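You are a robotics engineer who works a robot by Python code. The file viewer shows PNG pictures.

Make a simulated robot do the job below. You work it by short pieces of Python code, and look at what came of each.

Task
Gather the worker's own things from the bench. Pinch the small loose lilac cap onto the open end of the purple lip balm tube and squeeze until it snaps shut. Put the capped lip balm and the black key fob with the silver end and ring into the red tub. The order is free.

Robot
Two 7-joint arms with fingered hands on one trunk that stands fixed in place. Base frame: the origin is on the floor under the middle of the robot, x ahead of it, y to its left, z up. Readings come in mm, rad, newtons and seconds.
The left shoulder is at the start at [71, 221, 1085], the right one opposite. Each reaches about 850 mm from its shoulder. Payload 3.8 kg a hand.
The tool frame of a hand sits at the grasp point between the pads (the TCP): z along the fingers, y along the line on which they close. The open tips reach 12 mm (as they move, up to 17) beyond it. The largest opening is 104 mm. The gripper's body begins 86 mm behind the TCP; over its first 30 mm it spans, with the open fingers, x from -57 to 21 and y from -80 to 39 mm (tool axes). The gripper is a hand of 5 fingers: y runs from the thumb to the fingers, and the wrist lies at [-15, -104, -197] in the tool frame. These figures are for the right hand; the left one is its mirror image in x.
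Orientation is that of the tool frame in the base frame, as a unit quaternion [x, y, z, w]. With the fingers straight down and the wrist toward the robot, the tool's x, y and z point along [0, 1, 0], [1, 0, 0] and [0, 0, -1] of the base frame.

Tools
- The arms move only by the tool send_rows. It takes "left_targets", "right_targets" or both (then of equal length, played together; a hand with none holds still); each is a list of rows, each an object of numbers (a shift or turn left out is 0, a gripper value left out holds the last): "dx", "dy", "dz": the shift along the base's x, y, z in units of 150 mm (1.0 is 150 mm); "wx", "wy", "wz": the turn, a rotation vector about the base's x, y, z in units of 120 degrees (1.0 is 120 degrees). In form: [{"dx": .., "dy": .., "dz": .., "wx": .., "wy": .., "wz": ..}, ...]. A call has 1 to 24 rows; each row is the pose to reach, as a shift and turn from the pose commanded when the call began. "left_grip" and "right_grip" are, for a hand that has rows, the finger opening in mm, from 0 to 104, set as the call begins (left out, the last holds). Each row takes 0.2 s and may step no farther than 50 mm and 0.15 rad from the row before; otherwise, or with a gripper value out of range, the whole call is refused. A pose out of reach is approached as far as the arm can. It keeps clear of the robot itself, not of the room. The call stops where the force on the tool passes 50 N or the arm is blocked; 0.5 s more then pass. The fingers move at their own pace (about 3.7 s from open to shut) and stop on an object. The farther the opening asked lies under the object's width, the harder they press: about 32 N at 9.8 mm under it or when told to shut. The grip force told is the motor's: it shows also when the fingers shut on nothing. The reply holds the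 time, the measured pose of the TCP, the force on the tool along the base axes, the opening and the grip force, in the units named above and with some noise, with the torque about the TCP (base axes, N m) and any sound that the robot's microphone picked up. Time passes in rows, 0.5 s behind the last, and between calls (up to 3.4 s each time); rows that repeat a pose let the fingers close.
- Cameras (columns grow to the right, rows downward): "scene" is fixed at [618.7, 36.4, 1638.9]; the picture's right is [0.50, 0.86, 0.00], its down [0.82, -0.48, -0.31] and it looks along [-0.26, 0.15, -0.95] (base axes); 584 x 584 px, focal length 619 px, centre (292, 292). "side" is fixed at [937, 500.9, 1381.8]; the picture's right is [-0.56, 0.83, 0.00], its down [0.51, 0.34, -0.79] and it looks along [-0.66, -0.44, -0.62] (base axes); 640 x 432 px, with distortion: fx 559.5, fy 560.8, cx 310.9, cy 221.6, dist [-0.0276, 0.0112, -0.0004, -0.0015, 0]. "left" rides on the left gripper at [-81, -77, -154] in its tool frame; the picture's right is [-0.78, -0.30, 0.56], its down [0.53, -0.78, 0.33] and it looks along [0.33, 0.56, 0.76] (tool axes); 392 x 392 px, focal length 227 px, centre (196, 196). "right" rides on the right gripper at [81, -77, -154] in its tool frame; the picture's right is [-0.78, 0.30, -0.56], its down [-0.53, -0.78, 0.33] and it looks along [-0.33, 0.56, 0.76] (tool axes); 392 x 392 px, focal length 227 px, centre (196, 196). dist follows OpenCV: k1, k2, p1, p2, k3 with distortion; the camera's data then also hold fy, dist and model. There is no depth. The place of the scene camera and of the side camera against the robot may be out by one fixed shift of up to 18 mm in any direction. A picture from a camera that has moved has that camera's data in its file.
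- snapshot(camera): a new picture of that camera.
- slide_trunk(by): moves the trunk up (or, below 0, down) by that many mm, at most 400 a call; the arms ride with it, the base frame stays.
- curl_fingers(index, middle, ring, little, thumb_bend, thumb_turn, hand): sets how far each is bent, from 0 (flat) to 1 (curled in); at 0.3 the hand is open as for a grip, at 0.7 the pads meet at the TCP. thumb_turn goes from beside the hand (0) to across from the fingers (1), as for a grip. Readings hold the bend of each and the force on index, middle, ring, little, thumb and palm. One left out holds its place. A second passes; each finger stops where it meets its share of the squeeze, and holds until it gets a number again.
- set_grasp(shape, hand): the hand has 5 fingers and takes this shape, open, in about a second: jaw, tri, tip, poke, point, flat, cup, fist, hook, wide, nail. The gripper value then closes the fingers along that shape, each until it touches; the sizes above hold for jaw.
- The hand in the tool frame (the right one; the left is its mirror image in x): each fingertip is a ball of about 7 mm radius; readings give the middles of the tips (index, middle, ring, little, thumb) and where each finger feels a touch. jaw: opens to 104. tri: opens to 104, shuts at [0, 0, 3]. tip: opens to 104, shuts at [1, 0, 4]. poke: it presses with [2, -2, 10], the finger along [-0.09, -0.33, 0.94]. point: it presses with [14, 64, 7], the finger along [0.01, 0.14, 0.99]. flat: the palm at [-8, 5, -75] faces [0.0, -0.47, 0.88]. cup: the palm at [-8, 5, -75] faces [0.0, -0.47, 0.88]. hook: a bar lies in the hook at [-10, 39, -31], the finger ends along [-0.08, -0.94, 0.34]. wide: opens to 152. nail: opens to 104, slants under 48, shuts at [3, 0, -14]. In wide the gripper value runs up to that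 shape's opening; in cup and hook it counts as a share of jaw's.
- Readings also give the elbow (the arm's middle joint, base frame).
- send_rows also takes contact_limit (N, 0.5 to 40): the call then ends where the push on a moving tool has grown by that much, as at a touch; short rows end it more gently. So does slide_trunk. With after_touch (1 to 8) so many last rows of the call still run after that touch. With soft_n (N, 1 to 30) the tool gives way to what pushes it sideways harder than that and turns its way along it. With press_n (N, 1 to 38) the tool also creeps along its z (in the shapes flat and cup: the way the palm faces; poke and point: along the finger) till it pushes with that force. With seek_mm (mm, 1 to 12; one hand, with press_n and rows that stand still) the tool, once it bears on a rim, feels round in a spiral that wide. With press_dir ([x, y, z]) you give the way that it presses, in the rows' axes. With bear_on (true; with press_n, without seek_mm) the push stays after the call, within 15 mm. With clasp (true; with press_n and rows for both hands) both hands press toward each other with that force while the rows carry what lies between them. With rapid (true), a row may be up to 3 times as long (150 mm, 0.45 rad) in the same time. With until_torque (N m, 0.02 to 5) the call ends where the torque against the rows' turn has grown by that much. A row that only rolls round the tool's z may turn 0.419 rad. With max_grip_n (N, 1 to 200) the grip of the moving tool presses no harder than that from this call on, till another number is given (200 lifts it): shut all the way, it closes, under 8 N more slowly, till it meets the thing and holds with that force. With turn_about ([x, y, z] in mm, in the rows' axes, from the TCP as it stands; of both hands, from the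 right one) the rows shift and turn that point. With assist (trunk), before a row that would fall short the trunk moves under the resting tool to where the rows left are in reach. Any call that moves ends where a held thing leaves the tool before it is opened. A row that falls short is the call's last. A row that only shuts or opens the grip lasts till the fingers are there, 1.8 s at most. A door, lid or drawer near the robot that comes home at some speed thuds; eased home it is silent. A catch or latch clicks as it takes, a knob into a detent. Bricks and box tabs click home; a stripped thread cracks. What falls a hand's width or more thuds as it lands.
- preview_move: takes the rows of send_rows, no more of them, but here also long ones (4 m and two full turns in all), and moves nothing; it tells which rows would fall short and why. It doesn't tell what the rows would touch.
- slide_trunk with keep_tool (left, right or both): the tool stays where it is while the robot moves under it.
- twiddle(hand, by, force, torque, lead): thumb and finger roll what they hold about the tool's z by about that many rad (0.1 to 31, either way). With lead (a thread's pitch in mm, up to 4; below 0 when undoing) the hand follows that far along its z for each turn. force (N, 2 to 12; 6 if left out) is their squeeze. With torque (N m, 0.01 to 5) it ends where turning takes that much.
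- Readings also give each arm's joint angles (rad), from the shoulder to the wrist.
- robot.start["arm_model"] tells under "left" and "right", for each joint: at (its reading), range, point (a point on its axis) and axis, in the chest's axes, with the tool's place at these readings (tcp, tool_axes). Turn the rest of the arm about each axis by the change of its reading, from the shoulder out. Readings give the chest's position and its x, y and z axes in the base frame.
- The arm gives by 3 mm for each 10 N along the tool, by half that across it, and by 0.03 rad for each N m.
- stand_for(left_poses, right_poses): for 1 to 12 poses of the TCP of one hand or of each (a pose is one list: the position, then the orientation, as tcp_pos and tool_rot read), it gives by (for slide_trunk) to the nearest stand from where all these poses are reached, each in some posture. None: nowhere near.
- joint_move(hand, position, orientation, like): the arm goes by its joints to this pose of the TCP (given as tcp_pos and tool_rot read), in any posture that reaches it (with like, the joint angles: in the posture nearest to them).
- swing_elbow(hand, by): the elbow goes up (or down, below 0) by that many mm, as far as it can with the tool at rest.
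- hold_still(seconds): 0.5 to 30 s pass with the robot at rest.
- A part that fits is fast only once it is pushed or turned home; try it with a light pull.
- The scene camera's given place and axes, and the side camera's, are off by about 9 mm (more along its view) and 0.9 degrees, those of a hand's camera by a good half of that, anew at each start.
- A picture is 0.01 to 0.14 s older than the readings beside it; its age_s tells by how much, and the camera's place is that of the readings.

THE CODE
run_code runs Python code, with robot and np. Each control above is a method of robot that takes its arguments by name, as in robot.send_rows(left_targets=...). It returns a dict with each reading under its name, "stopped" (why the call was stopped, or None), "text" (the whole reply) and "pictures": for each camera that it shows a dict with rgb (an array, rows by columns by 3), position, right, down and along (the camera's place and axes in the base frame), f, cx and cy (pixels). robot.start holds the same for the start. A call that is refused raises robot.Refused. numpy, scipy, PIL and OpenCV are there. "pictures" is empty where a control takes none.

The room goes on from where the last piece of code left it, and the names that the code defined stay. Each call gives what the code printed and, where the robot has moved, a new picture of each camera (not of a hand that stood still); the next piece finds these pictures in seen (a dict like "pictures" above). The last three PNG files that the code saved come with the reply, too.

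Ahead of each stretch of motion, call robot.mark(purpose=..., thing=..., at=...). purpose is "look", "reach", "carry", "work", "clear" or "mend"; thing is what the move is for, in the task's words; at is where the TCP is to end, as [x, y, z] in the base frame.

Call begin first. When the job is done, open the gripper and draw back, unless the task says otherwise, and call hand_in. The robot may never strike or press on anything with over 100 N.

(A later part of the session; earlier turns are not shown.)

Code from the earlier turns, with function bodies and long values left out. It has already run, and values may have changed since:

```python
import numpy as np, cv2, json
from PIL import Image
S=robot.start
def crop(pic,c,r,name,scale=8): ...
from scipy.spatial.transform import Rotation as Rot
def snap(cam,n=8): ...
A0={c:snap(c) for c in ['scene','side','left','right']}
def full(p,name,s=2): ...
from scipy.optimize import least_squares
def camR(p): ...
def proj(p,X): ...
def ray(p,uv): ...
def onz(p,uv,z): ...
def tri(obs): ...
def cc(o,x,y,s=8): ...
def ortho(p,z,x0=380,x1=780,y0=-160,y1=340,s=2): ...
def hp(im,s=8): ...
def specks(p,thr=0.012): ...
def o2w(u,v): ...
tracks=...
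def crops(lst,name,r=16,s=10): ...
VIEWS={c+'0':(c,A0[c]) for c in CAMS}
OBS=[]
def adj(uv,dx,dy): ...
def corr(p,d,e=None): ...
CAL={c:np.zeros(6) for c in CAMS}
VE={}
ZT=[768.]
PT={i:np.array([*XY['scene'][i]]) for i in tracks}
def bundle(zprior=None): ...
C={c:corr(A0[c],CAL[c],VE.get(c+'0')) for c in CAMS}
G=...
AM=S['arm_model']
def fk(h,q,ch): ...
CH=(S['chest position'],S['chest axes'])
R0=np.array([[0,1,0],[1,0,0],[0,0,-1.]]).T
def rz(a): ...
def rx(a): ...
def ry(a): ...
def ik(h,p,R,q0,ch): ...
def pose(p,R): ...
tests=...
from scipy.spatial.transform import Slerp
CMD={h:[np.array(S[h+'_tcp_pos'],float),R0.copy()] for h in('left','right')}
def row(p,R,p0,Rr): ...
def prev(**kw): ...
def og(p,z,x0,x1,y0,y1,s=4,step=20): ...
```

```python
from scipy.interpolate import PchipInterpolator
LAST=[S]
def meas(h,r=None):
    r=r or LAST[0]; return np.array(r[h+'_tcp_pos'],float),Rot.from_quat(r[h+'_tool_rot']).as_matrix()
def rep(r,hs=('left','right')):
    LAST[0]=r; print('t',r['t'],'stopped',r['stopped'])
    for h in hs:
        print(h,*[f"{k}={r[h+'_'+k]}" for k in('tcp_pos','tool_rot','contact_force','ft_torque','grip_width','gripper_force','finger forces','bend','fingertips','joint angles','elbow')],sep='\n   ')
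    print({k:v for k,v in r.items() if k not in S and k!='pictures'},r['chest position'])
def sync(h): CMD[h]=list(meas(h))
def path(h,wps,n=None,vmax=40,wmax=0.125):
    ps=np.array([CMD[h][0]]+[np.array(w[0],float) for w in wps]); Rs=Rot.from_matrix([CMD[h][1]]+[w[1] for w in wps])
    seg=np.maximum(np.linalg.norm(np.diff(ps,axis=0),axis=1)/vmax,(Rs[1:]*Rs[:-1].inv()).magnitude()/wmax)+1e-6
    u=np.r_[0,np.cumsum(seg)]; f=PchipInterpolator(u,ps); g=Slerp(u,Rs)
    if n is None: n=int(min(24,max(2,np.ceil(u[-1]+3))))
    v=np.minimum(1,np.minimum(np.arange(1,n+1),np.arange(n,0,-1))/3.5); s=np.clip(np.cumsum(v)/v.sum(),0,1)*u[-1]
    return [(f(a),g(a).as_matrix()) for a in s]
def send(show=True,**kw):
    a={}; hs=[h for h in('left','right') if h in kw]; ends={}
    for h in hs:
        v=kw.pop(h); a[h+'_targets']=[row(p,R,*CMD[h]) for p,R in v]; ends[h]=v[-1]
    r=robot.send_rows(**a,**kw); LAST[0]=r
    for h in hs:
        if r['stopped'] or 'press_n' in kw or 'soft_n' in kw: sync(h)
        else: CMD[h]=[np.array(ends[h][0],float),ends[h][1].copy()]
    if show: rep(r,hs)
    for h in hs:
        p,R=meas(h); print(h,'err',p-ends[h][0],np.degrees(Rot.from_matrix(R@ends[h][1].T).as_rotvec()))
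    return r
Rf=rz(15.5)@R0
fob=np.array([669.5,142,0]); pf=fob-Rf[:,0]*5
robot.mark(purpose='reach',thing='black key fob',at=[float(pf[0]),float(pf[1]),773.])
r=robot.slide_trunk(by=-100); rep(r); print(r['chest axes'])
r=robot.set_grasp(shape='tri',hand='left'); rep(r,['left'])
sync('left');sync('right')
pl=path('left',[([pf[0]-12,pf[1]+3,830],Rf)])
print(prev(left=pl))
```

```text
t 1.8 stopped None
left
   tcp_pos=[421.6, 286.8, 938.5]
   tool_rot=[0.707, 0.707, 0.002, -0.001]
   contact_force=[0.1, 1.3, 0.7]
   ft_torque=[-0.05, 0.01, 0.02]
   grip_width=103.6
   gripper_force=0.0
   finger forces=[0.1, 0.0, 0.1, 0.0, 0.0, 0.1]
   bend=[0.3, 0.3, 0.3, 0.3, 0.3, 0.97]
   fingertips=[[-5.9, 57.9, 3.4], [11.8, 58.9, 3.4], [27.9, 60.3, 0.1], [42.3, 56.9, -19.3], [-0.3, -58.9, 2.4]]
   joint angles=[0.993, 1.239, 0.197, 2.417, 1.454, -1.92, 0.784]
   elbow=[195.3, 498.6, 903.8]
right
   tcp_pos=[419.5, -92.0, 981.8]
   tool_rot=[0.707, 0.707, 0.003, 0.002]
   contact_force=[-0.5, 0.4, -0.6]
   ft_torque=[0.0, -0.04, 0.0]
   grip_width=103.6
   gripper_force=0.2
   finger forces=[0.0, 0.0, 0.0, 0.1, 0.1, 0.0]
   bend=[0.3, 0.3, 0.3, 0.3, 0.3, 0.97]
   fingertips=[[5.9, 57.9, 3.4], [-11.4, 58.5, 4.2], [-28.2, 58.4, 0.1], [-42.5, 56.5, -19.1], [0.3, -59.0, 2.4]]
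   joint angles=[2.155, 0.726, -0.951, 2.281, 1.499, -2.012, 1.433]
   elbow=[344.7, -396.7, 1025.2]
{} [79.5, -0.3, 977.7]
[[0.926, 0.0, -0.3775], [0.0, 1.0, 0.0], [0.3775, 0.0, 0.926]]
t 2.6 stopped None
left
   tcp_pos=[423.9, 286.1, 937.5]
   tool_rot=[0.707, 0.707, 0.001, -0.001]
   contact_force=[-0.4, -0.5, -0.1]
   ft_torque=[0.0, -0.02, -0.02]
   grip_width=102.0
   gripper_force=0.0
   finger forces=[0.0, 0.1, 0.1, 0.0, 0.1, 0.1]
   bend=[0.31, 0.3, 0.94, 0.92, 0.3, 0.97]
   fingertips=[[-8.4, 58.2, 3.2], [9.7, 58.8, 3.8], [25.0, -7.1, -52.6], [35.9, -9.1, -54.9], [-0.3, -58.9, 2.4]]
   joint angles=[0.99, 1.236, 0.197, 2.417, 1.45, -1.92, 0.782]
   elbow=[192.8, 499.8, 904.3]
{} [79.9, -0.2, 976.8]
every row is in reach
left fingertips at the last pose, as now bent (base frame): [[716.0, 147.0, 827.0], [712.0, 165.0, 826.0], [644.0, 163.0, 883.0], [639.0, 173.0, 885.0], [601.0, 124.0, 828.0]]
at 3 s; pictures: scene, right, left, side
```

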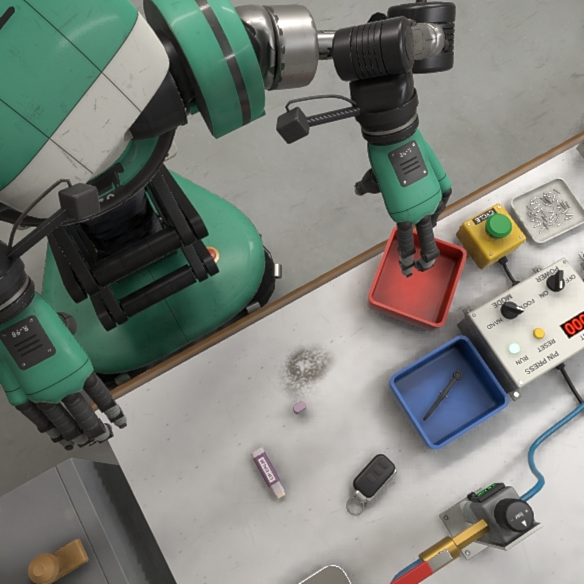

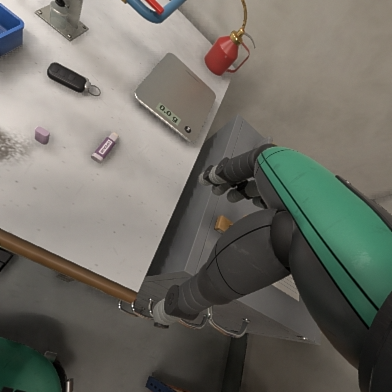

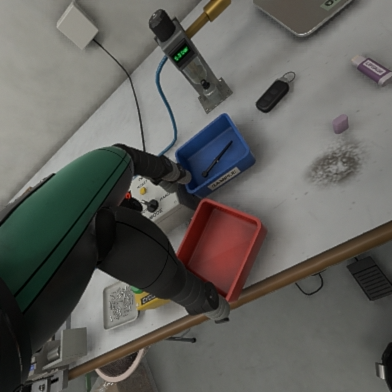

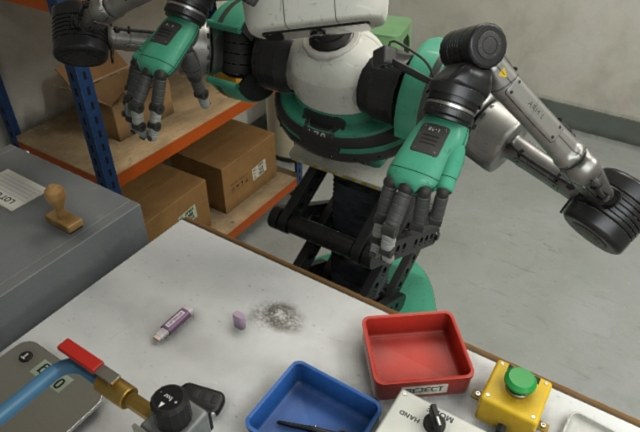

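```python
def snap(cam,n=8):
    ims=[];ps=[]
    for i in range(n):
        p=robot.snapshot(camera=cam)['pictures'][cam]; ims.append(p['rgb'].astype(np.float32)); ps.append(p)
    p=dict(p); p['rgbf']=np.mean(ims,0); p['rgb']=np.clip(p['rgbf']+.5,0,255).astype(np.uint8)
    for k in('position','right','down','along'): p[k]=np.mean([a[k] for a in ps],0)
    p['sd']=np.std([a['position'] for a in ps],0)
    return p
def addview(name,cam,p=None,tol=4):
    p=p or snap(cam); q=corr(p,CAL[cam]); sp=specks(p)
    ids=list(tracks); W=np.array([PT[i] for i in ids])
    keep=[j for j in range(len(sp)) if ray(q,sp[j,:2])[2]<-0.3]; sp=sp[keep]
    xy=np.array([onz(q,u[:2],ZT[0])[:2] for u in sp])
    D=np.linalg.norm(W[:,None]-xy[None],axis=2); m=np.array([(i,D[i].argmin()) for i in range(len(W)) if D[i].min()<tol])
    if len(m)<5: print('few',len(m)); return p
    A,inl=cv2.estimateAffine2D(xy[m[:,1]],W[m[:,0]],ransacReprojThreshold=0.9); m=m[inl.ravel()>0]
    print(name,'matches',len(m),'mean off',(xy[m[:,1]]-W[m[:,0]]).mean(0),p['sd'])
    VIEWS[name]=(cam,p)
    for i,j in m: OBS.append((name,ids[i],sp[j,:2],0.2))
    return p
addview('left1','left');addview('right1','right');bundle()
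CH=(LAST[0]['chest position'],LAST[0]['chest axes'])
def sim(h,pl,q=None,v=False):
    q=np.array(LAST[0][h+'_joint angles']) if q is None else q
    ch=(LAST[0]['chest position'],LAST[0]['chest axes']); em=0
    for p,R in pl:
        q,e=ik(h,np.array(p,float),R,q,ch); em=max(em,e)
        if v: print(np.round(q,2),round(e,1))
    print(h,np.round(q,2),'maxerr',round(em,1),'elbow',fk(h,q,ch)[2][3].round(),'wrist',fk(h,q,ch)[2][5].round()); return q
sim('left',pl+[([pf[0],pf[1],773],Rf)])
```

```text
left1 matches 32 mean off [ 1.765 -0.027] [0. 0. 0.]
right1 matches 53 mean off [ 1.321 -0.847] [0. 0. 0.]
scene0 89 rms 0.08
side0 61 rms 0.09
left0 32 rms 0.15
right0 54 rms 0.10
left1 32 rms 0.09
right1 53 rms 0.08
scene [-3.5 11.8  4.7] [-0.01  0.72 -0.09] +- [2.9 2.9 3. ] [0.11 0.14 0.16]
side [-11.8   6.3   3.2] [0.08 0.33 0.5 ] +- [2.9 3.  3.3] [0.06 0.14 0.11]
left [-1.3  1.9 -0.6] [-0.06 -0.03 -0.11] +- [1.9 1.9 2.7] [0.12 0.11 0.14]
right [ 1.5 -0.   1.9] [-0.09  0.34 -0.4 ] +- [1.9 1.9 2.7] [0.12 0.1  0.14]
z 754.4706695907262 3.022621121465701 shift [ 6.823 -7.761 -6.1  ]
left [ 1.45  0.52 -0.89  1.67  0.55 -1.68  1.02] maxerr 0.0 elbow [357. 347. 849.] wrist [566. 124. 970.]
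at 3 s; pictures: none, as the robot has not moved
```

```python
def C_(c,v=None): return corr(A0[c],CAL[c],VE.get(c+'0'))
fob_uv=proj(C['scene'],[669.5,142,768])[0]
fob=onz(C_('scene'),fob_uv,ZT[0]+11); print(fob)
pf=fob-Rf[:,0]*0
r=send(left=path('left',[([pf[0],pf[1],822],Rf)],vmax=34),left_grip=52)
```

```text
[672.051 142.03  765.471]
t 5.8 stopped None
left
   tcp_pos=[671.7, 139.7, 822.3]
   tool_rot=[0.607, 0.795, 0.001, 0.001]
   contact_force=[-0.6, -0.8, -0.9]
   ft_torque=[0.04, 0.01, 0.02]
   grip_width=51.2
   gripper_force=0.1
   finger forces=[0.0, 0.0, 0.0, 0.1, 0.0, 0.0]
   bend=[0.5, 0.5, 0.95, 0.96, 0.5, 1.0]
   fingertips=[[-8.9, 33.4, 4.0], [8.6, 32.2, 4.5], [24.4, -7.1, -55.1], [35.7, -7.2, -61.5], [0.8, -34.0, 3.1]]
   joint angles=[1.614, 0.565, -0.962, 1.665, 0.686, -1.71, 1.038]
   elbow=[364.4, 356.7, 891.1]
{"left joints allow a turn about the tool's z of": [2.269, -1.745]} [80.5, -0.1, 975.6]
left err [-0.351 -2.33   0.3  ] [ 0.022 -0.161 -0.225]
at 6 s; pictures: scene, left, side
```

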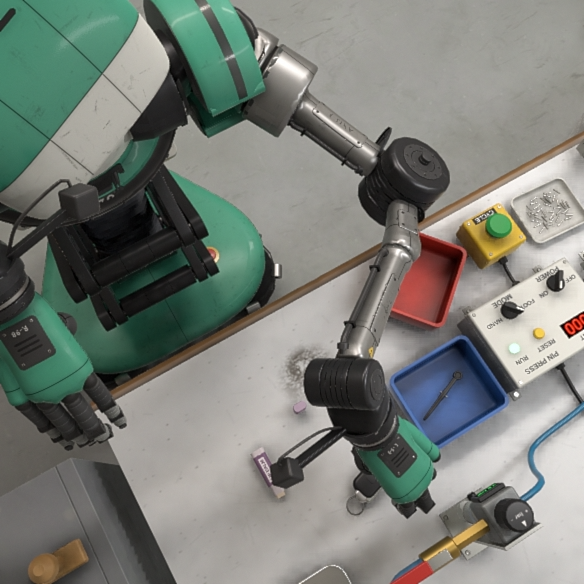

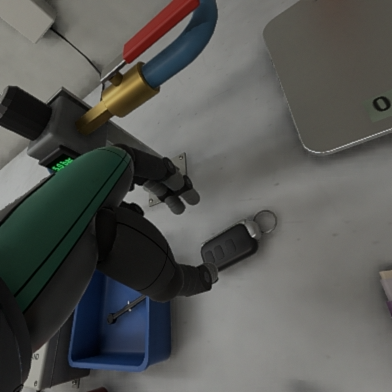

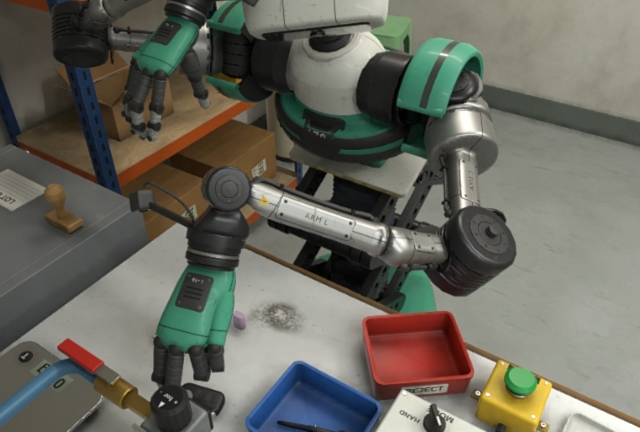

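```python
pL=addview('left2','left');bundle()
print(onz(C_('scene'),fob_uv,ZT[0]+11))
def elbowcyl(h,q):
    ch=(LAST[0]['chest position'],LAST[0]['chest axes'])
    m=AM[h]; R=np.eye(3)
    for i in range(3): R=R@Rot.from_rotvec(np.array(m['axis'][i])*(q[i]-m['at'][i])).as_matrix()
    ax=np.array(ch[1]).T@R@np.array(m['axis'][3]); c=fk(h,q,ch)[2][3]
    u=np.cross(ax,[0,0,1.]);u/=np.linalg.norm(u);w=np.cross(ax,u); t=np.linspace(0,2*np.pi,40)
    return np.vstack([c+s*ax+41*(np.outer(np.cos(t),u)+np.outer(np.sin(t),w)) for s in(-46,46)])
q=np.array(LAST[0]['left_joint angles']); E=elbowcyl('left',q); print(E[E[:,2].argmin()])
q2=sim('left',[([pf[0],pf[1],z],Rf) for z in(800,780,768)]); E2=elbowcyl('left',q2); print(E2[E2[:,2].argmin()],E2[E2[:,0]>385][:,2].min())
def over(p,pts,name=None,s=2,box=None,col=(0,255,255)):
    I=Image.fromarray(p['rgb']); box=box or (0,0,I.width,I.height); box=tuple(int(b) for b in box)
    I=np.array(I.crop(box).resize(((box[2]-box[0])*s,(box[3]-box[1])*s),Image.BICUBIC))
    if len(pts):
        for u in proj(p,pts): cv2.circle(I,(int((u[0]-box[0])*s),int((u[1]-box[1])*s)),1,col,-1)
    if name: Image.fromarray(I).save(name)
    return I
over(corr(seen['side'],CAL['side']),E,'a.png')
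Image.fromarray(og(corr(pL,CAL['left'],VE['left2']),ZT[0]+13,620,720,75,185,7,10)).save('b.png')
```

```text
left2 matches 11 mean off [-0.506 -0.198] [0. 0. 0.]
scene0 94 rms 0.09
side0 61 rms 0.10
left0 32 rms 0.15
right0 54 rms 0.10
left1 32 rms 0.10
right1 53 rms 0.08
left2 11 rms 0.13
scene [-4.6 12.   4.3] [ 0.02  0.73 -0.07] +- [2.6 2.5 2.5] [0.1  0.13 0.11]
side [-12.3   6.    3.5] [0.08 0.35 0.51] +- [1.7 2.5 1.7] [0.06 0.1  0.07]
left [-0.9  1.5 -1.6] [-0.13 -0.02 -0.06] +- [1.8 1.6 2.4] [0.09 0.09 0.1 ]
right [1.8 1.1 1.9] [-0.1   0.35 -0.39] +- [1.9 1.8 2.6] [0.09 0.09 0.1 ]
z 753.9572605659803 2.41811528503526 shift [ 6.63  -8.583 -6.091]
[671.608 141.255 764.957]
[368.644 370.495 828.681]
left [ 1.53  0.59 -1.    1.68  0.63 -1.62  1.08] maxerr 0.0 elbow [357. 362. 867.] wrist [567. 129. 965.]
[361.411 377.068 807.574] 813.858869636511
at 6 s; pictures: a.png, b.png
```

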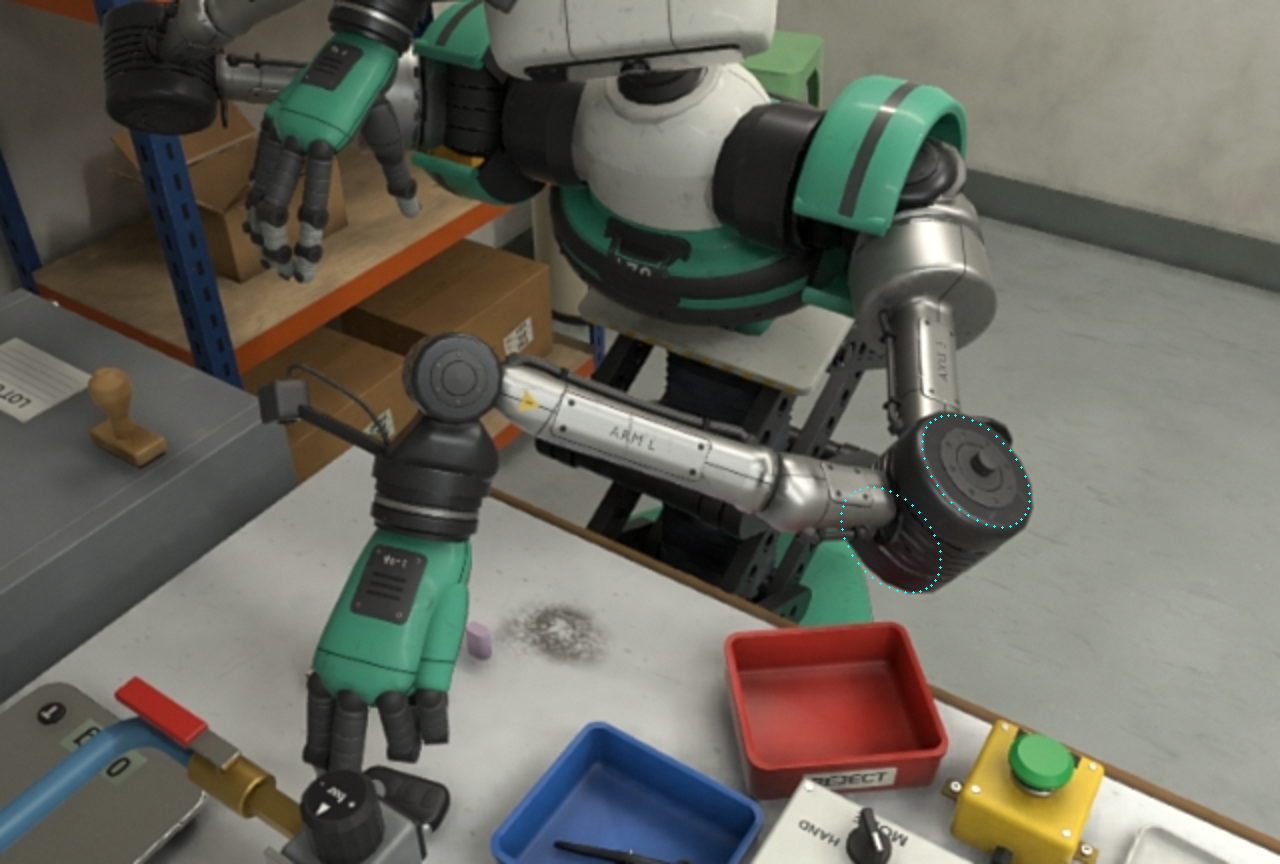

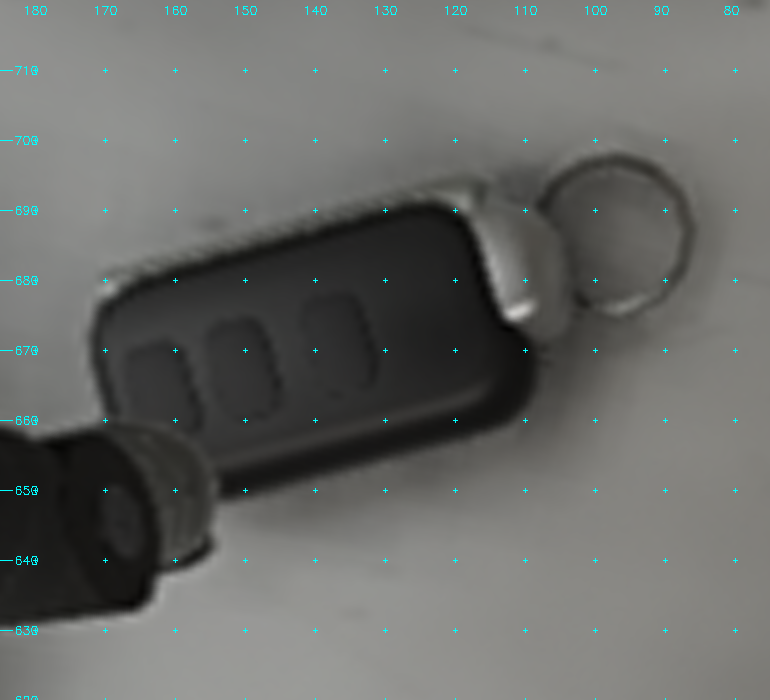

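```python
pf=np.array([672.5,140.5,0])
zs=[812,800,790,782,777,774,772,770.5,769,768,767,766,765,764,763,762,761]
r=send(left=[([pf[0],pf[1],z],Rf) for z in zs],left_grip=46,contact_limit=2.5)
print(r['text'])
```

```text
t 10.9 stopped stopped in row 17 (left hand): the force on the tool changed by as much as was asked; the commanded pose now lies on the row's line, as far along as the tool got
left
   tcp_pos=[672.6, 141.1, 761.9]
   tool_rot=[0.607, 0.795, 0.001, 0.002]
   contact_force=[-0.1, 1.2, 1.8]
   ft_torque=[0.0, 0.06, -0.01]
   grip_width=46.2
   gripper_force=0.0
   finger forces=[0.0, 0.0, 0.1, 0.1, 1.4, 0.1]
   bend=[0.52, 0.52, 0.95, 0.96, 0.53, 1.0]
   fingertips=[[-9.3, 29.7, 3.9], [9.5, 29.8, 3.9], [24.4, -7.1, -55.1], [36.0, -8.4, -60.4], [-0.5, -30.5, 2.6]]
   joint angles=[1.504, 0.583, -0.993, 1.677, 0.614, -1.614, 1.073]
   elbow=[355.1, 362.3, 862.6]
{'left_touch': [None, None, None, None, [-4.5, -34.7, 11.8]], "left joints allow a turn about the tool's z of": [2.269, -1.745], 'stopped in row 17 (left hand)': "the force on the tool changed by as much as was asked; the commanded pose now lies on the row's line, as far along as the tool got"} [80.5, 0.0, 975.5]
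left err [0.1 0.6 0.9] [-0.047 -0.252 -0.225]
t: 10.9
left_tcp_pos: [672.6, 141.1, 761.9]
left_tool_rot: [0.607, 0.795, 0.001, 0.002]
left_contact_force: [-0.1, 1.2, 1.8]
left_ft_torque: [0.0, 0.06, -0.01]
left_grip_width: 46.2
left_gripper_force: 0.0
left_shape: tri
left_bend: [0.52, 0.52, 0.95, 0.96, 0.53, 1.0]
left_finger forces: [0.0, 0.0, 0.1, 0.1, 1.4, 0.1]
left_fingertips: [[-9.3, 29.7, 3.9], [9.5, 29.8, 3.9], [24.4, -7.1, -55.1], [36.0, -8.4, -60.4], [-0.5, -30.5, 2.6]]
left_touch: [-, -, -, -, [-4.5, -34.7, 11.8]]
left_joint angles: [1.504, 0.583, -0.993, 1.677, 0.614, -1.614, 1.073]
left_elbow: [355.1, 362.3, 862.6]
right_tcp_pos: [421.2, -91.5, 980.3]
right_tool_rot: [0.707, 0.707, 0.002, 0.0]
right_contact_force: [0.7, 0.3, 0.3]
right_ft_torque: [-0.01, -0.02, 0.01]
right_grip_width: 103.6
right_gripper_force: 0.0
right_shape: jaw
right_bend: [0.3, 0.3, 0.3, 0.3, 0.3, 0.97]
right_finger forces: [0.0, 0.1, 0.1, 0.0, 0.0, 0.0]
right_fingertips: [[5.9, 57.9, 3.4], [-11.4, 58.5, 4.2], [-28.2, 58.4, 0.1], [-42.5, 56.5, -19.1], [0.3, -59.0, 2.4]]
right_joint angles: [2.155, 0.726, -0.953, 2.279, 1.499, -2.012, 1.433]
right_elbow: [343.1, -397.1, 1023.6]
left joints allow a turn about the tool's z of: [2.269, -1.745]
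trunk travel left (down, up): [-69.0, 387.0]
chest position: [80.5, 0.0, 975.5]
chest axes: [[0.9253, 0.0, -0.3794], [0.0, 1.0, 0.0], [0.3794, 0.0, 0.9253]]
stopped in row 17 (left hand): the force on the tool changed by as much as was asked; the commanded pose now lies on the row's line, as far along as the tool got
at 11 s; pictures: scene, left, side
```

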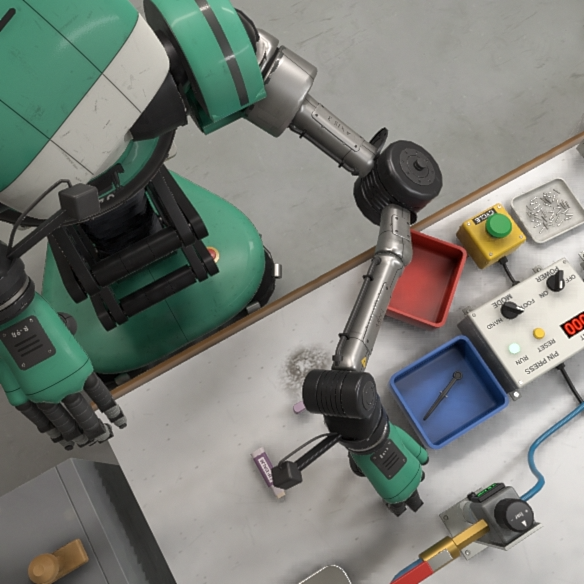

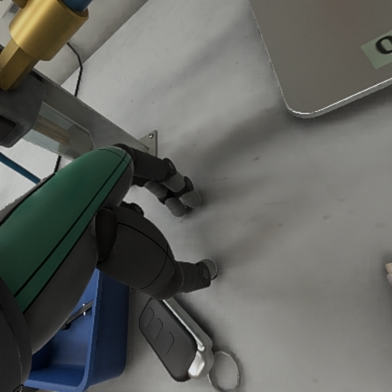

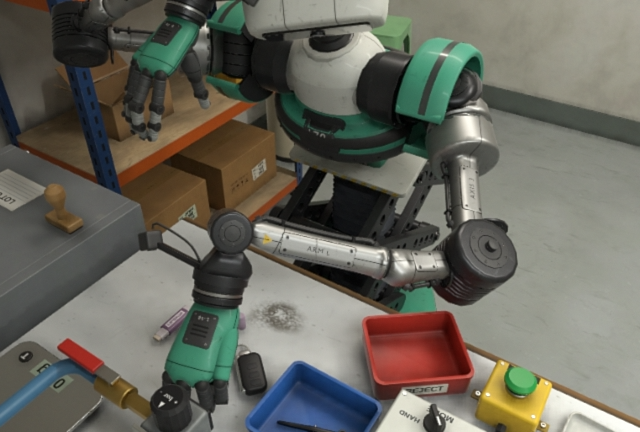

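```python
pL=addview('left3','left');bundle((750.1,0.5))
pS=snap('side');pR=snap('right');pC=snap('scene')
cs={'left':corr(pL,CAL['left'],VE.get('left3')),'side':corr(pS,CAL['side']),'right':corr(pR,CAL['right']),'scene':corr(pC,CAL['scene'])}
Image.fromarray(np.vstack([np.hstack([og(cs[c],ZT[0]+10,510,720,0,240,4,20) for c in cc_]) for cc_ in(('left','side'),('right','scene'))])).save('a.png')
def tips(h,r=None):
    r=r or LAST[0]; p,R=meas(h,r); return np.array(r[h+'_fingertips'])@R.T+p
over(cs['left'],tips('left'),'b.png',3)
```

```text
left3 matches 6 mean off [-1.284  0.106] [0. 0. 0.]
scene0 95 rms 0.11
side0 61 rms 0.10
left0 32 rms 0.16
right0 54 rms 0.09
left1 32 rms 0.11
right1 53 rms 0.09
left2 11 rms 0.16
left3 6 rms 0.54
scene [-4.6 13.9  8.1] [ 0.01  0.71 -0.08] +- [2.6 2.3 1.4] [0.1  0.13 0.1 ]
side [-13.    9.    6.3] [0.08 0.33 0.5 ] +- [1.6 1.5 1.2] [0.06 0.1  0.07]
left [1.6 1.7 1.4] [-0.14 -0.01 -0.04] +- [1.3 1.6 1.4] [0.08 0.08 0.09]
right [0.4 2.2 5.4] [-0.1   0.34 -0.4 ] +- [1.7 1.7 1.5] [0.09 0.09 0.09]
z 750.2752830767442 0.48940265944620387 shift [ 7.218 -8.942 -9.37 ]
at 11 s; pictures: a.png, b.png
```

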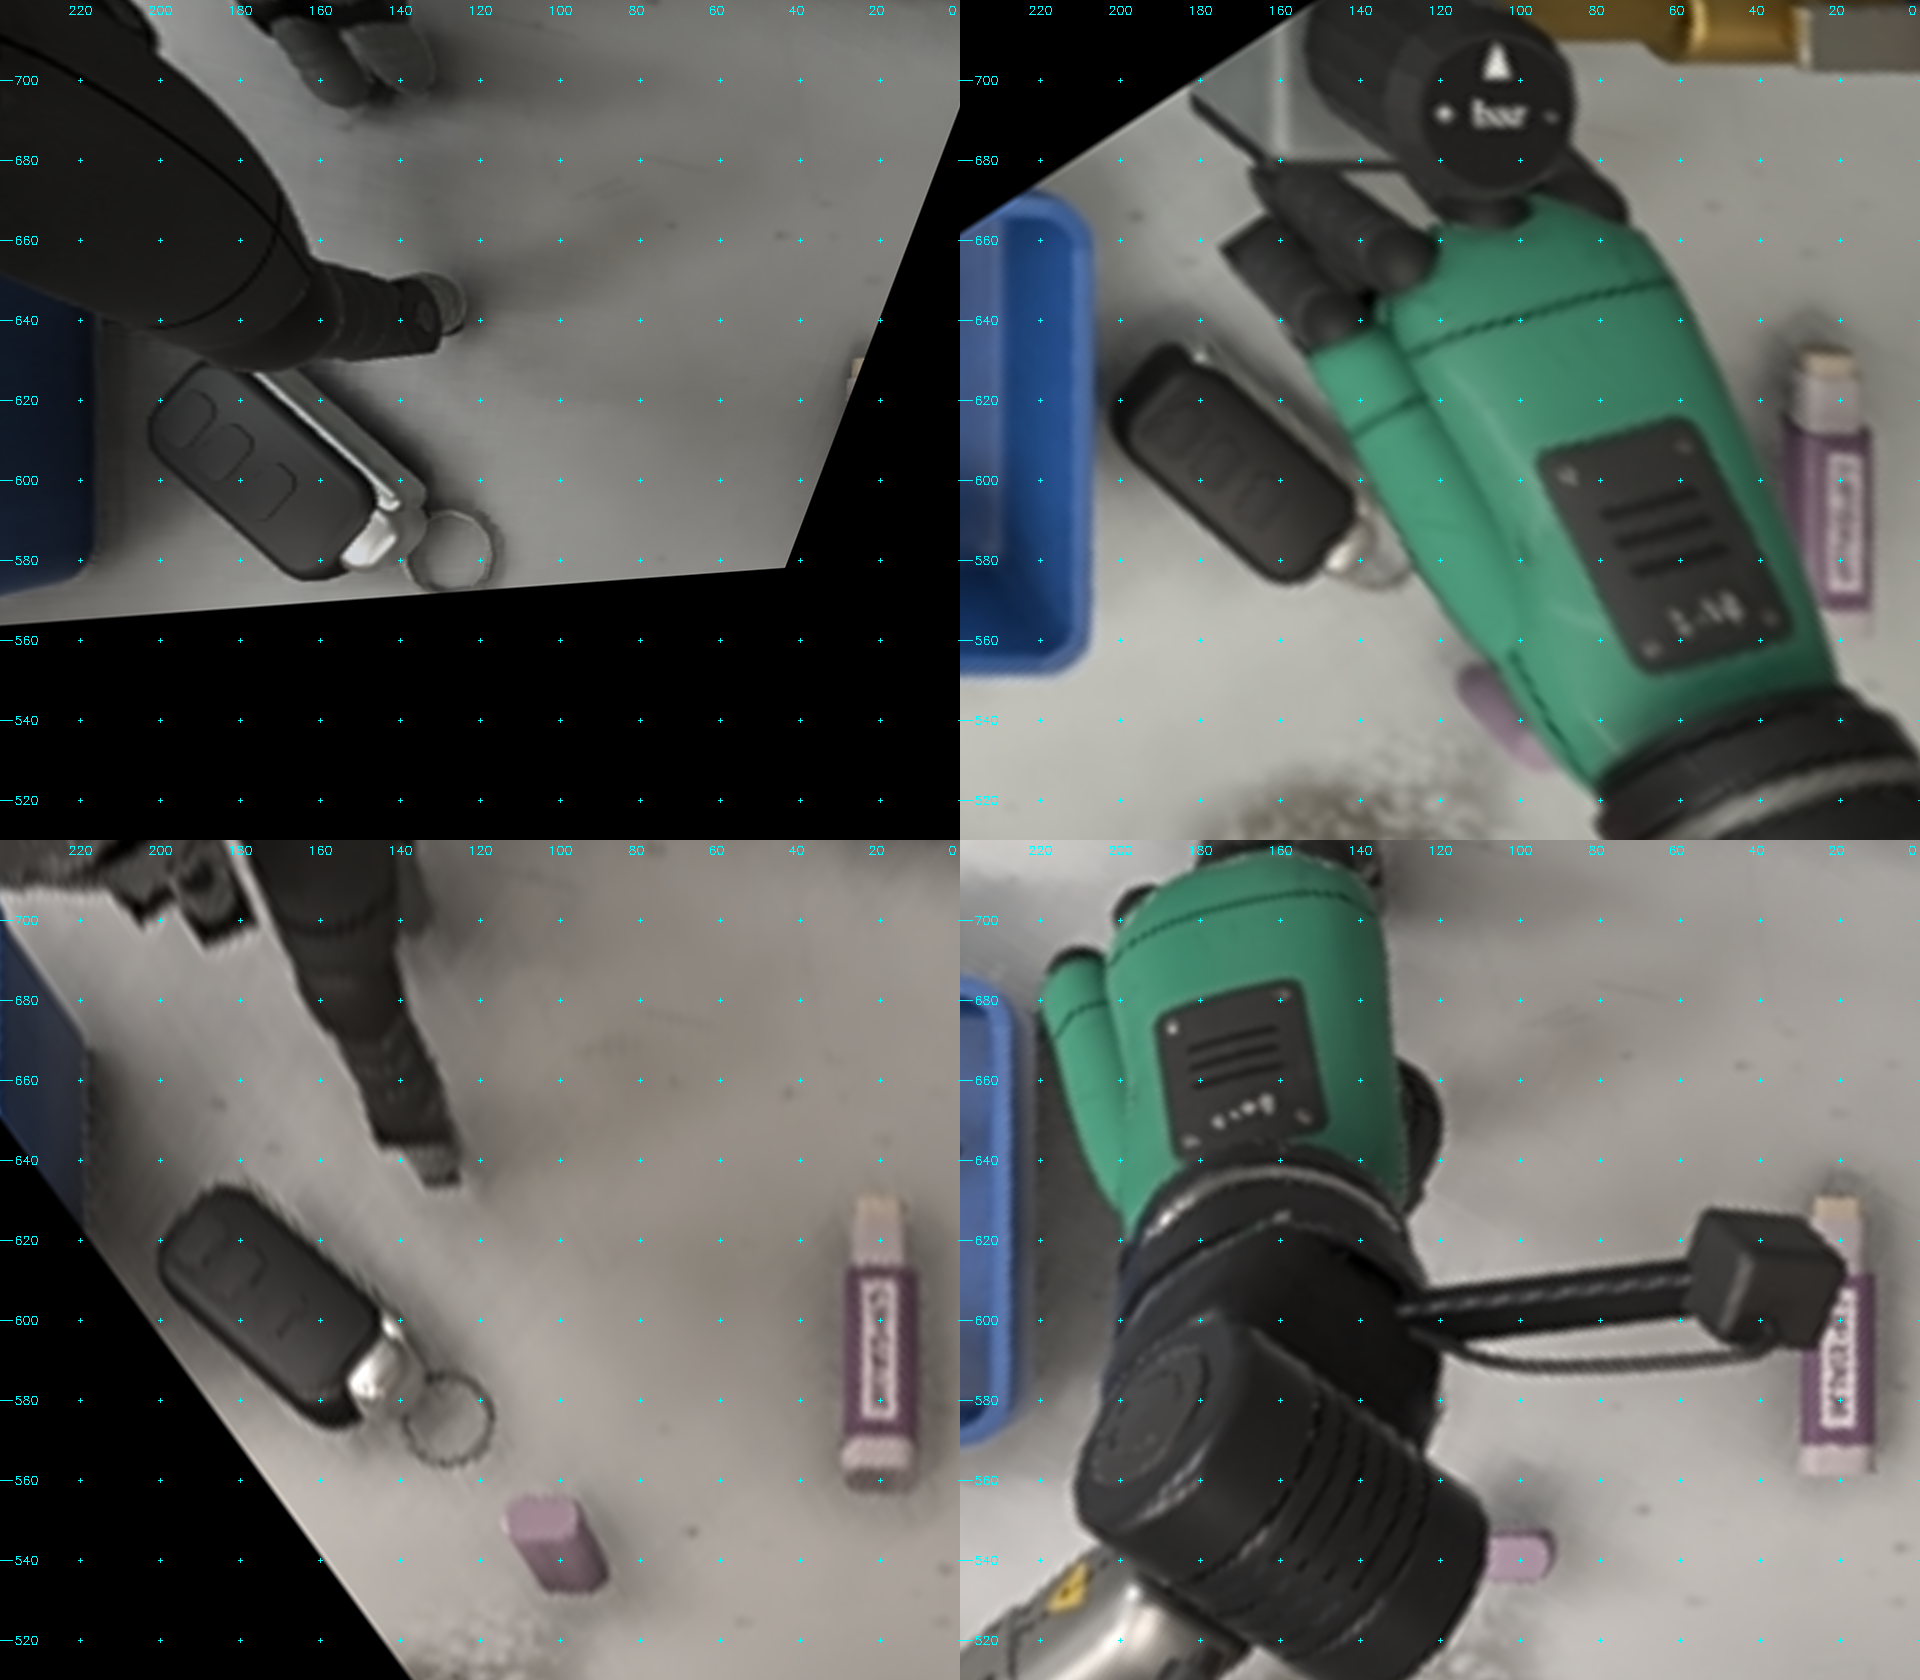

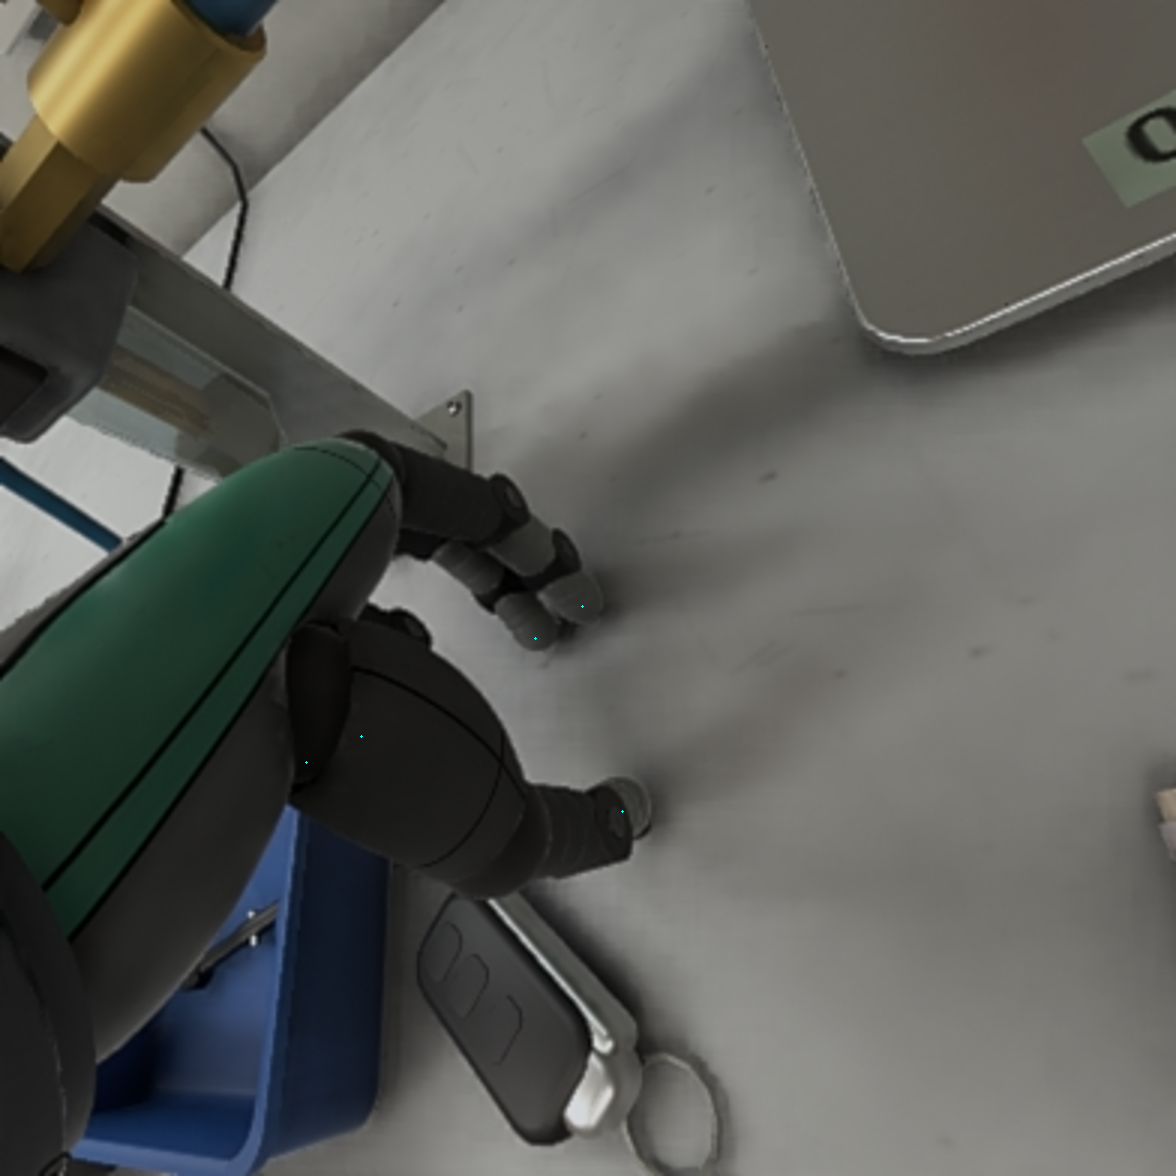

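```python
Rf2=rz(-42)@R0; p2=np.array([603.5,167.5,764.0])
robot.mark(purpose='mend',thing='black key fob',at=p2.tolist())
c0=CMD['left'][0]
wp=[(c0+[-1,0,26],Rf),([645,152,803],rz(-10)@R0),([605,167,792],Rf2),(p2,Rf2)]
pl=path('left',wp,vmax=12,wmax=0.12)
print(len(pl),prev(left=pl)); q=sim('left',pl); E=elbowcyl('left',q); print(E[E[:,2].argmin()])
r=send(left=pl,left_grip=50)
```

```text
16 every row is in reach
left fingertips at the last pose, as now bent (base frame): [[619.0, 140.0, 760.0], [631.0, 154.0, 760.0], [614.0, 190.0, 820.0], [620.0, 199.0, 826.0], [579.0, 188.0, 762.0]]
left [ 1.33  0.92 -0.79  1.86  1.27 -1.26  0.01] maxerr 0.0 elbow [287. 440. 863.] wrist [536. 249. 961.]
[287.072 457.372 803.792]
t 14.6 stopped None
left
   tcp_pos=[602.7, 167.0, 764.7]
   tool_rot=[0.912, 0.409, -0.001, -0.001]
   contact_force=[0.3, 0.6, -0.6]
   ft_torque=[-0.02, 0.03, -0.04]
   grip_width=49.6
   gripper_force=0.1
   finger forces=[0.1, 0.0, 0.1, 0.0, 0.0, 0.0]
   bend=[0.51, 0.51, 0.95, 0.96, 0.51, 1.0]
   fingertips=[[-8.7, 31.6, 3.9], [8.7, 31.9, 4.4], [24.4, -7.1, -55.1], [36.0, -8.4, -60.4], [-0.6, -33.1, 2.8]]
   joint angles=[1.325, 0.913, -0.791, 1.861, 1.257, -1.258, 0.019]
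   elbow=[284.5, 438.1, 862.2]
{"left joints allow a turn about the tool's z of": [2.793, -2.967]} [80.4, 0.0, 975.9]
left err [-0.8 -0.5  0.7] [0.058 0.151 0.309]
at 15 s; pictures: scene, left, side
```

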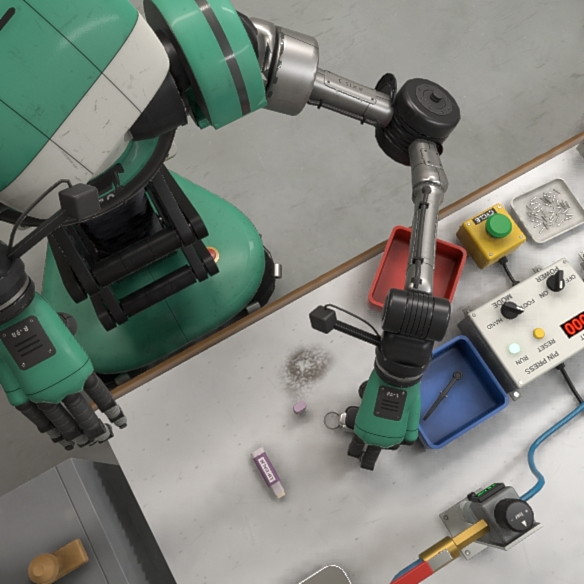

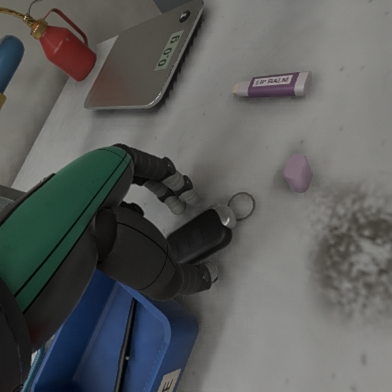

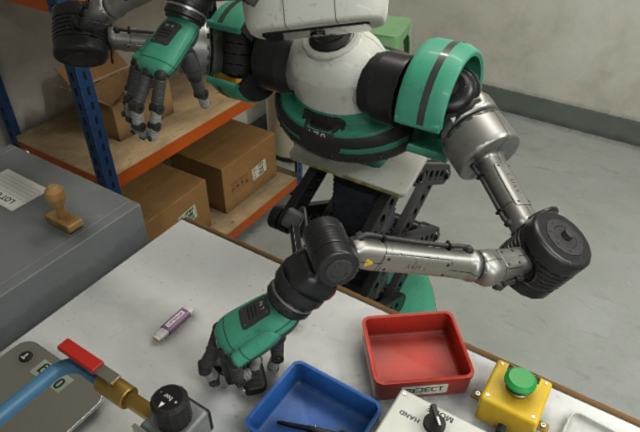

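```python
OBS[:]=[o for o in OBS if o[0]!='left3']; VIEWS.pop('left3')
pL4=addview('left4','left');bundle((750.1,0.5))
robot.mark(purpose='reach',thing='black key fob',at=p2.tolist())
r=send(left=[(p2+[0,0,-0.7],Rf2)]*3,left_grip=22,max_grip_n=14)
over(corr(pL4,CAL['left']),[],'a.png',8,(215,55,335,205))
```

```text
left4 matches 27 mean off [ 0.254 -3.453] [0. 0. 0.]
scene0 98 rms 0.09
side0 61 rms 0.10
left0 32 rms 0.14
right0 54 rms 0.10
left1 32 rms 0.12
right1 53 rms 0.09
left2 11 rms 0.15
left4 27 rms 0.13
scene [-6.7 11.9  6.8] [ 0.03  0.69 -0.04] +- [2.1 1.6 1.1] [0.1  0.13 0.09]
side [-12.5   7.    6.9] [0.09 0.37 0.52] +- [1.2 1.  1.1] [0.06 0.09 0.06]
left [ 2.5  4.  -0.9] [-0.13  0.07 -0.05] +- [0.5 0.6 0.6] [0.07 0.06 0.08]
right [0.8 5.1 3.1] [-0.13  0.37 -0.39] +- [1.  0.7 0.8] [0.08 0.09 0.09]
z 750.310938276404 0.488657494848018 shift [ 5.224 -9.744 -8.219]
t 16.3 stopped None
left
   tcp_pos=[602.4, 166.7, 763.3]
   tool_rot=[0.912, 0.409, -0.001, 0.0]
   contact_force=[-0.4, 0.1, 0.2]
   ft_torque=[0.0, -0.01, -0.01]
   grip_width=28.8
   gripper_force=13.9
   finger forces=[6.8, 6.0, 0.0, 0.1, 12.9, 0.1]
   bend=[0.59, 0.59, 1.0, 1.0, 0.59, 1.0]
   fingertips=[[-7.9, 20.8, 4.3], [9.2, 21.0, 2.3], [25.1, -7.1, -64.3], [35.7, -6.9, -69.0], [-0.1, -20.6, 3.5]]
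   joint angles=[1.321, 0.916, -0.791, 1.862, 1.257, -1.255, 0.019]
   elbow=[287.2, 438.6, 863.1]
{'left_mean force': [-0.01, 0.05, 0.25], 'left_touch': [[-7.8, 17.1, 4.2], [9.0, 16.9, 2.9], None, None, [0.5, -15.8, 2.6]], 'right_mean force': [0.16, 0.04, 0.28], "left joints allow a turn about the tool's z of": [2.793, -2.967]} [80.4, 0.0, 975.9]
left err [-1.1 -0.8  0. ] [-0.047  0.105  0.309]
at 16 s; pictures: scene, left, side, a.png
```

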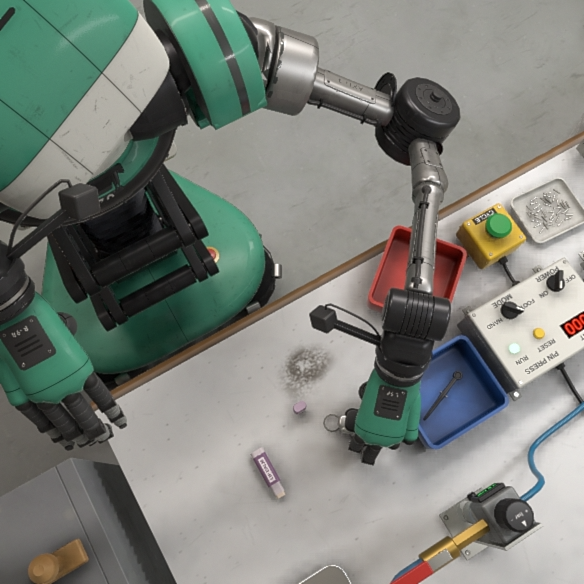

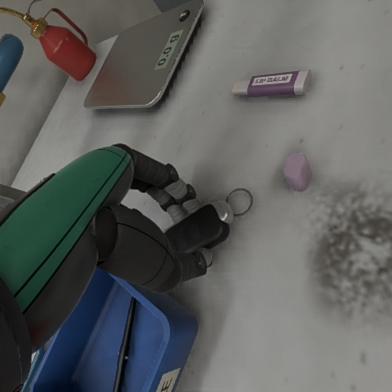

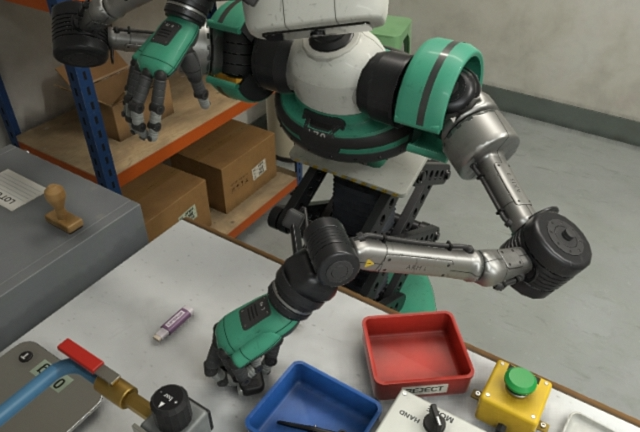

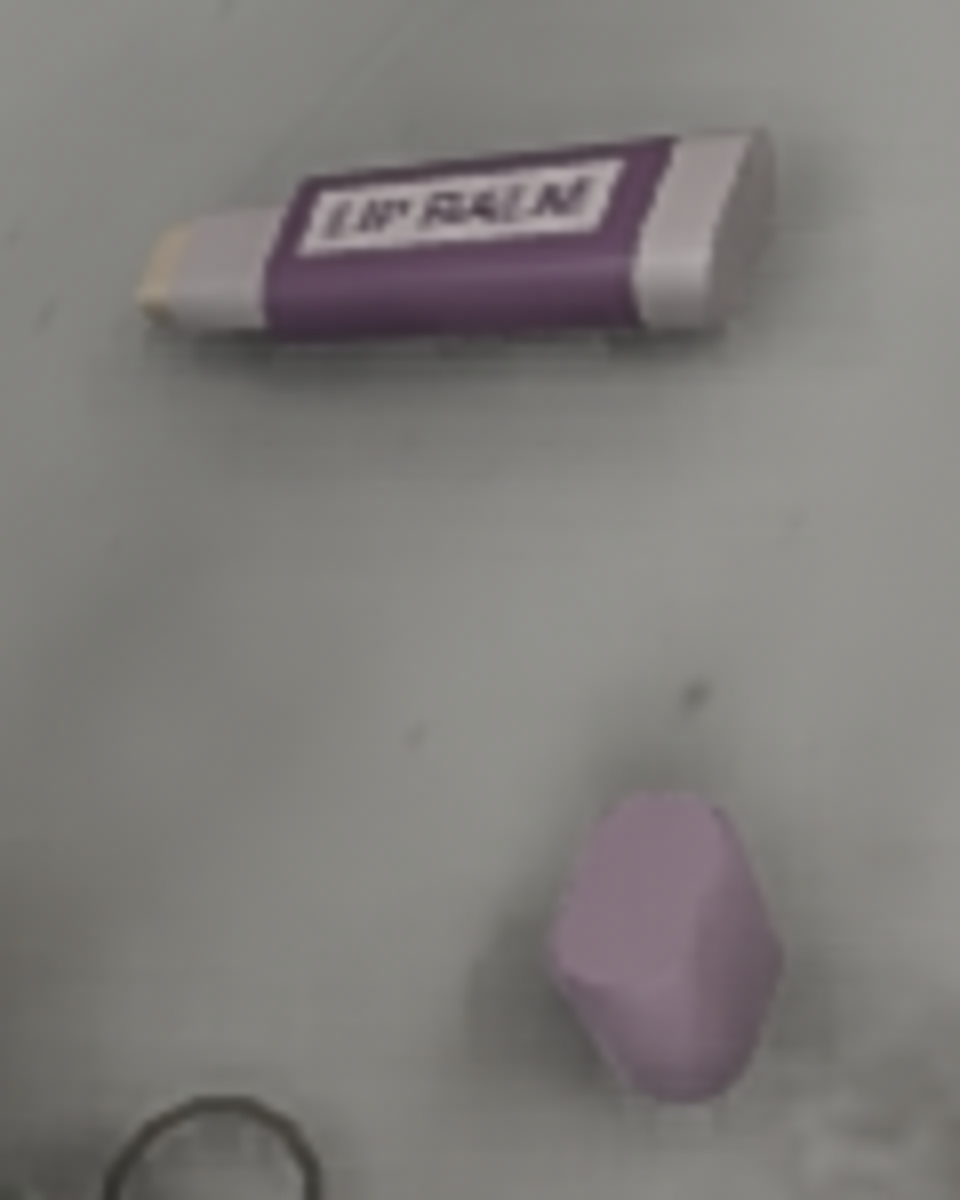

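```python
def toolcam(p,pose_):
    P_,R=pose_; q=dict(p); q['position']=R.T@(p['position']-P_)
    for k in('right','down','along'): q[k]=R.T@p[k]
    return q
pl_=snap('left'); 
tc={'left':toolcam(corr(pl_,CAL['left']),meas('left')),'side':toolcam(corr(snap('side'),CAL['side']),meas('left')),'right':toolcam(corr(snap('right'),CAL['right']),meas('left'))}
def planeview(p,o,u,v,ur,vr,s=5,step=10):
    us=np.arange(ur[0],ur[1],1/s); vs=np.arange(vr[0],vr[1],1/s); U,V=np.meshgrid(us,vs)
    X=np.array(o)+U.reshape(-1,1)*np.array(u)+V.reshape(-1,1)*np.array(v); uv=(proj(p,X)-.5).astype(np.float32)
    I=cv2.remap(p['rgbf'].astype(np.float32),uv[:,0].reshape(U.shape),uv[:,1].reshape(U.shape),cv2.INTER_CUBIC)
    I=(255*(I.clip(0,255)/255)**.75).astype(np.uint8)
    for a in range(int(np.ceil(ur[0]/step))*step,int(ur[1]),step):
        cv2.putText(I,str(a),(int((a-ur[0])*s)-8,12),0,.35,(0,255,255))
        for b in range(int(np.ceil(vr[0]/step))*step,int(vr[1]),step):
            cv2.drawMarker(I,(int((a-ur[0])*s),int((b-vr[0])*s)),(0,255,255),cv2.MARKER_CROSS,4,1); cv2.putText(I,str(b),(0,int((b-vr[0])*s)+4),0,.35,(0,255,255))
    return I
Image.fromarray(np.hstack([planeview(tc[c],[x,0,0],[0,1,0],[0,0,1],(-70,70),(-80,25),4) for c,x in(('left',-8),('right',-8),('side',15))])).save('a.png')
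Image.fromarray(np.hstack([og(C_('scene'),789.3,370,570,240,440),og(C_('left'),753,370,570,240,440)])).save('b.png')
for k in('tubA','tubB','tubC','tubD'): print(k,tri([(C_(c),uv) for c,uv in G[k].items()])[0])
```

```text
tubA [387.531 355.175 790.881]
tubB [469.389 420.256 788.89 ]
tubC [542.979 324.488 787.26 ]
tubD [460.697 260.406 789.862]
at 16 s; pictures: a.png, b.png
```

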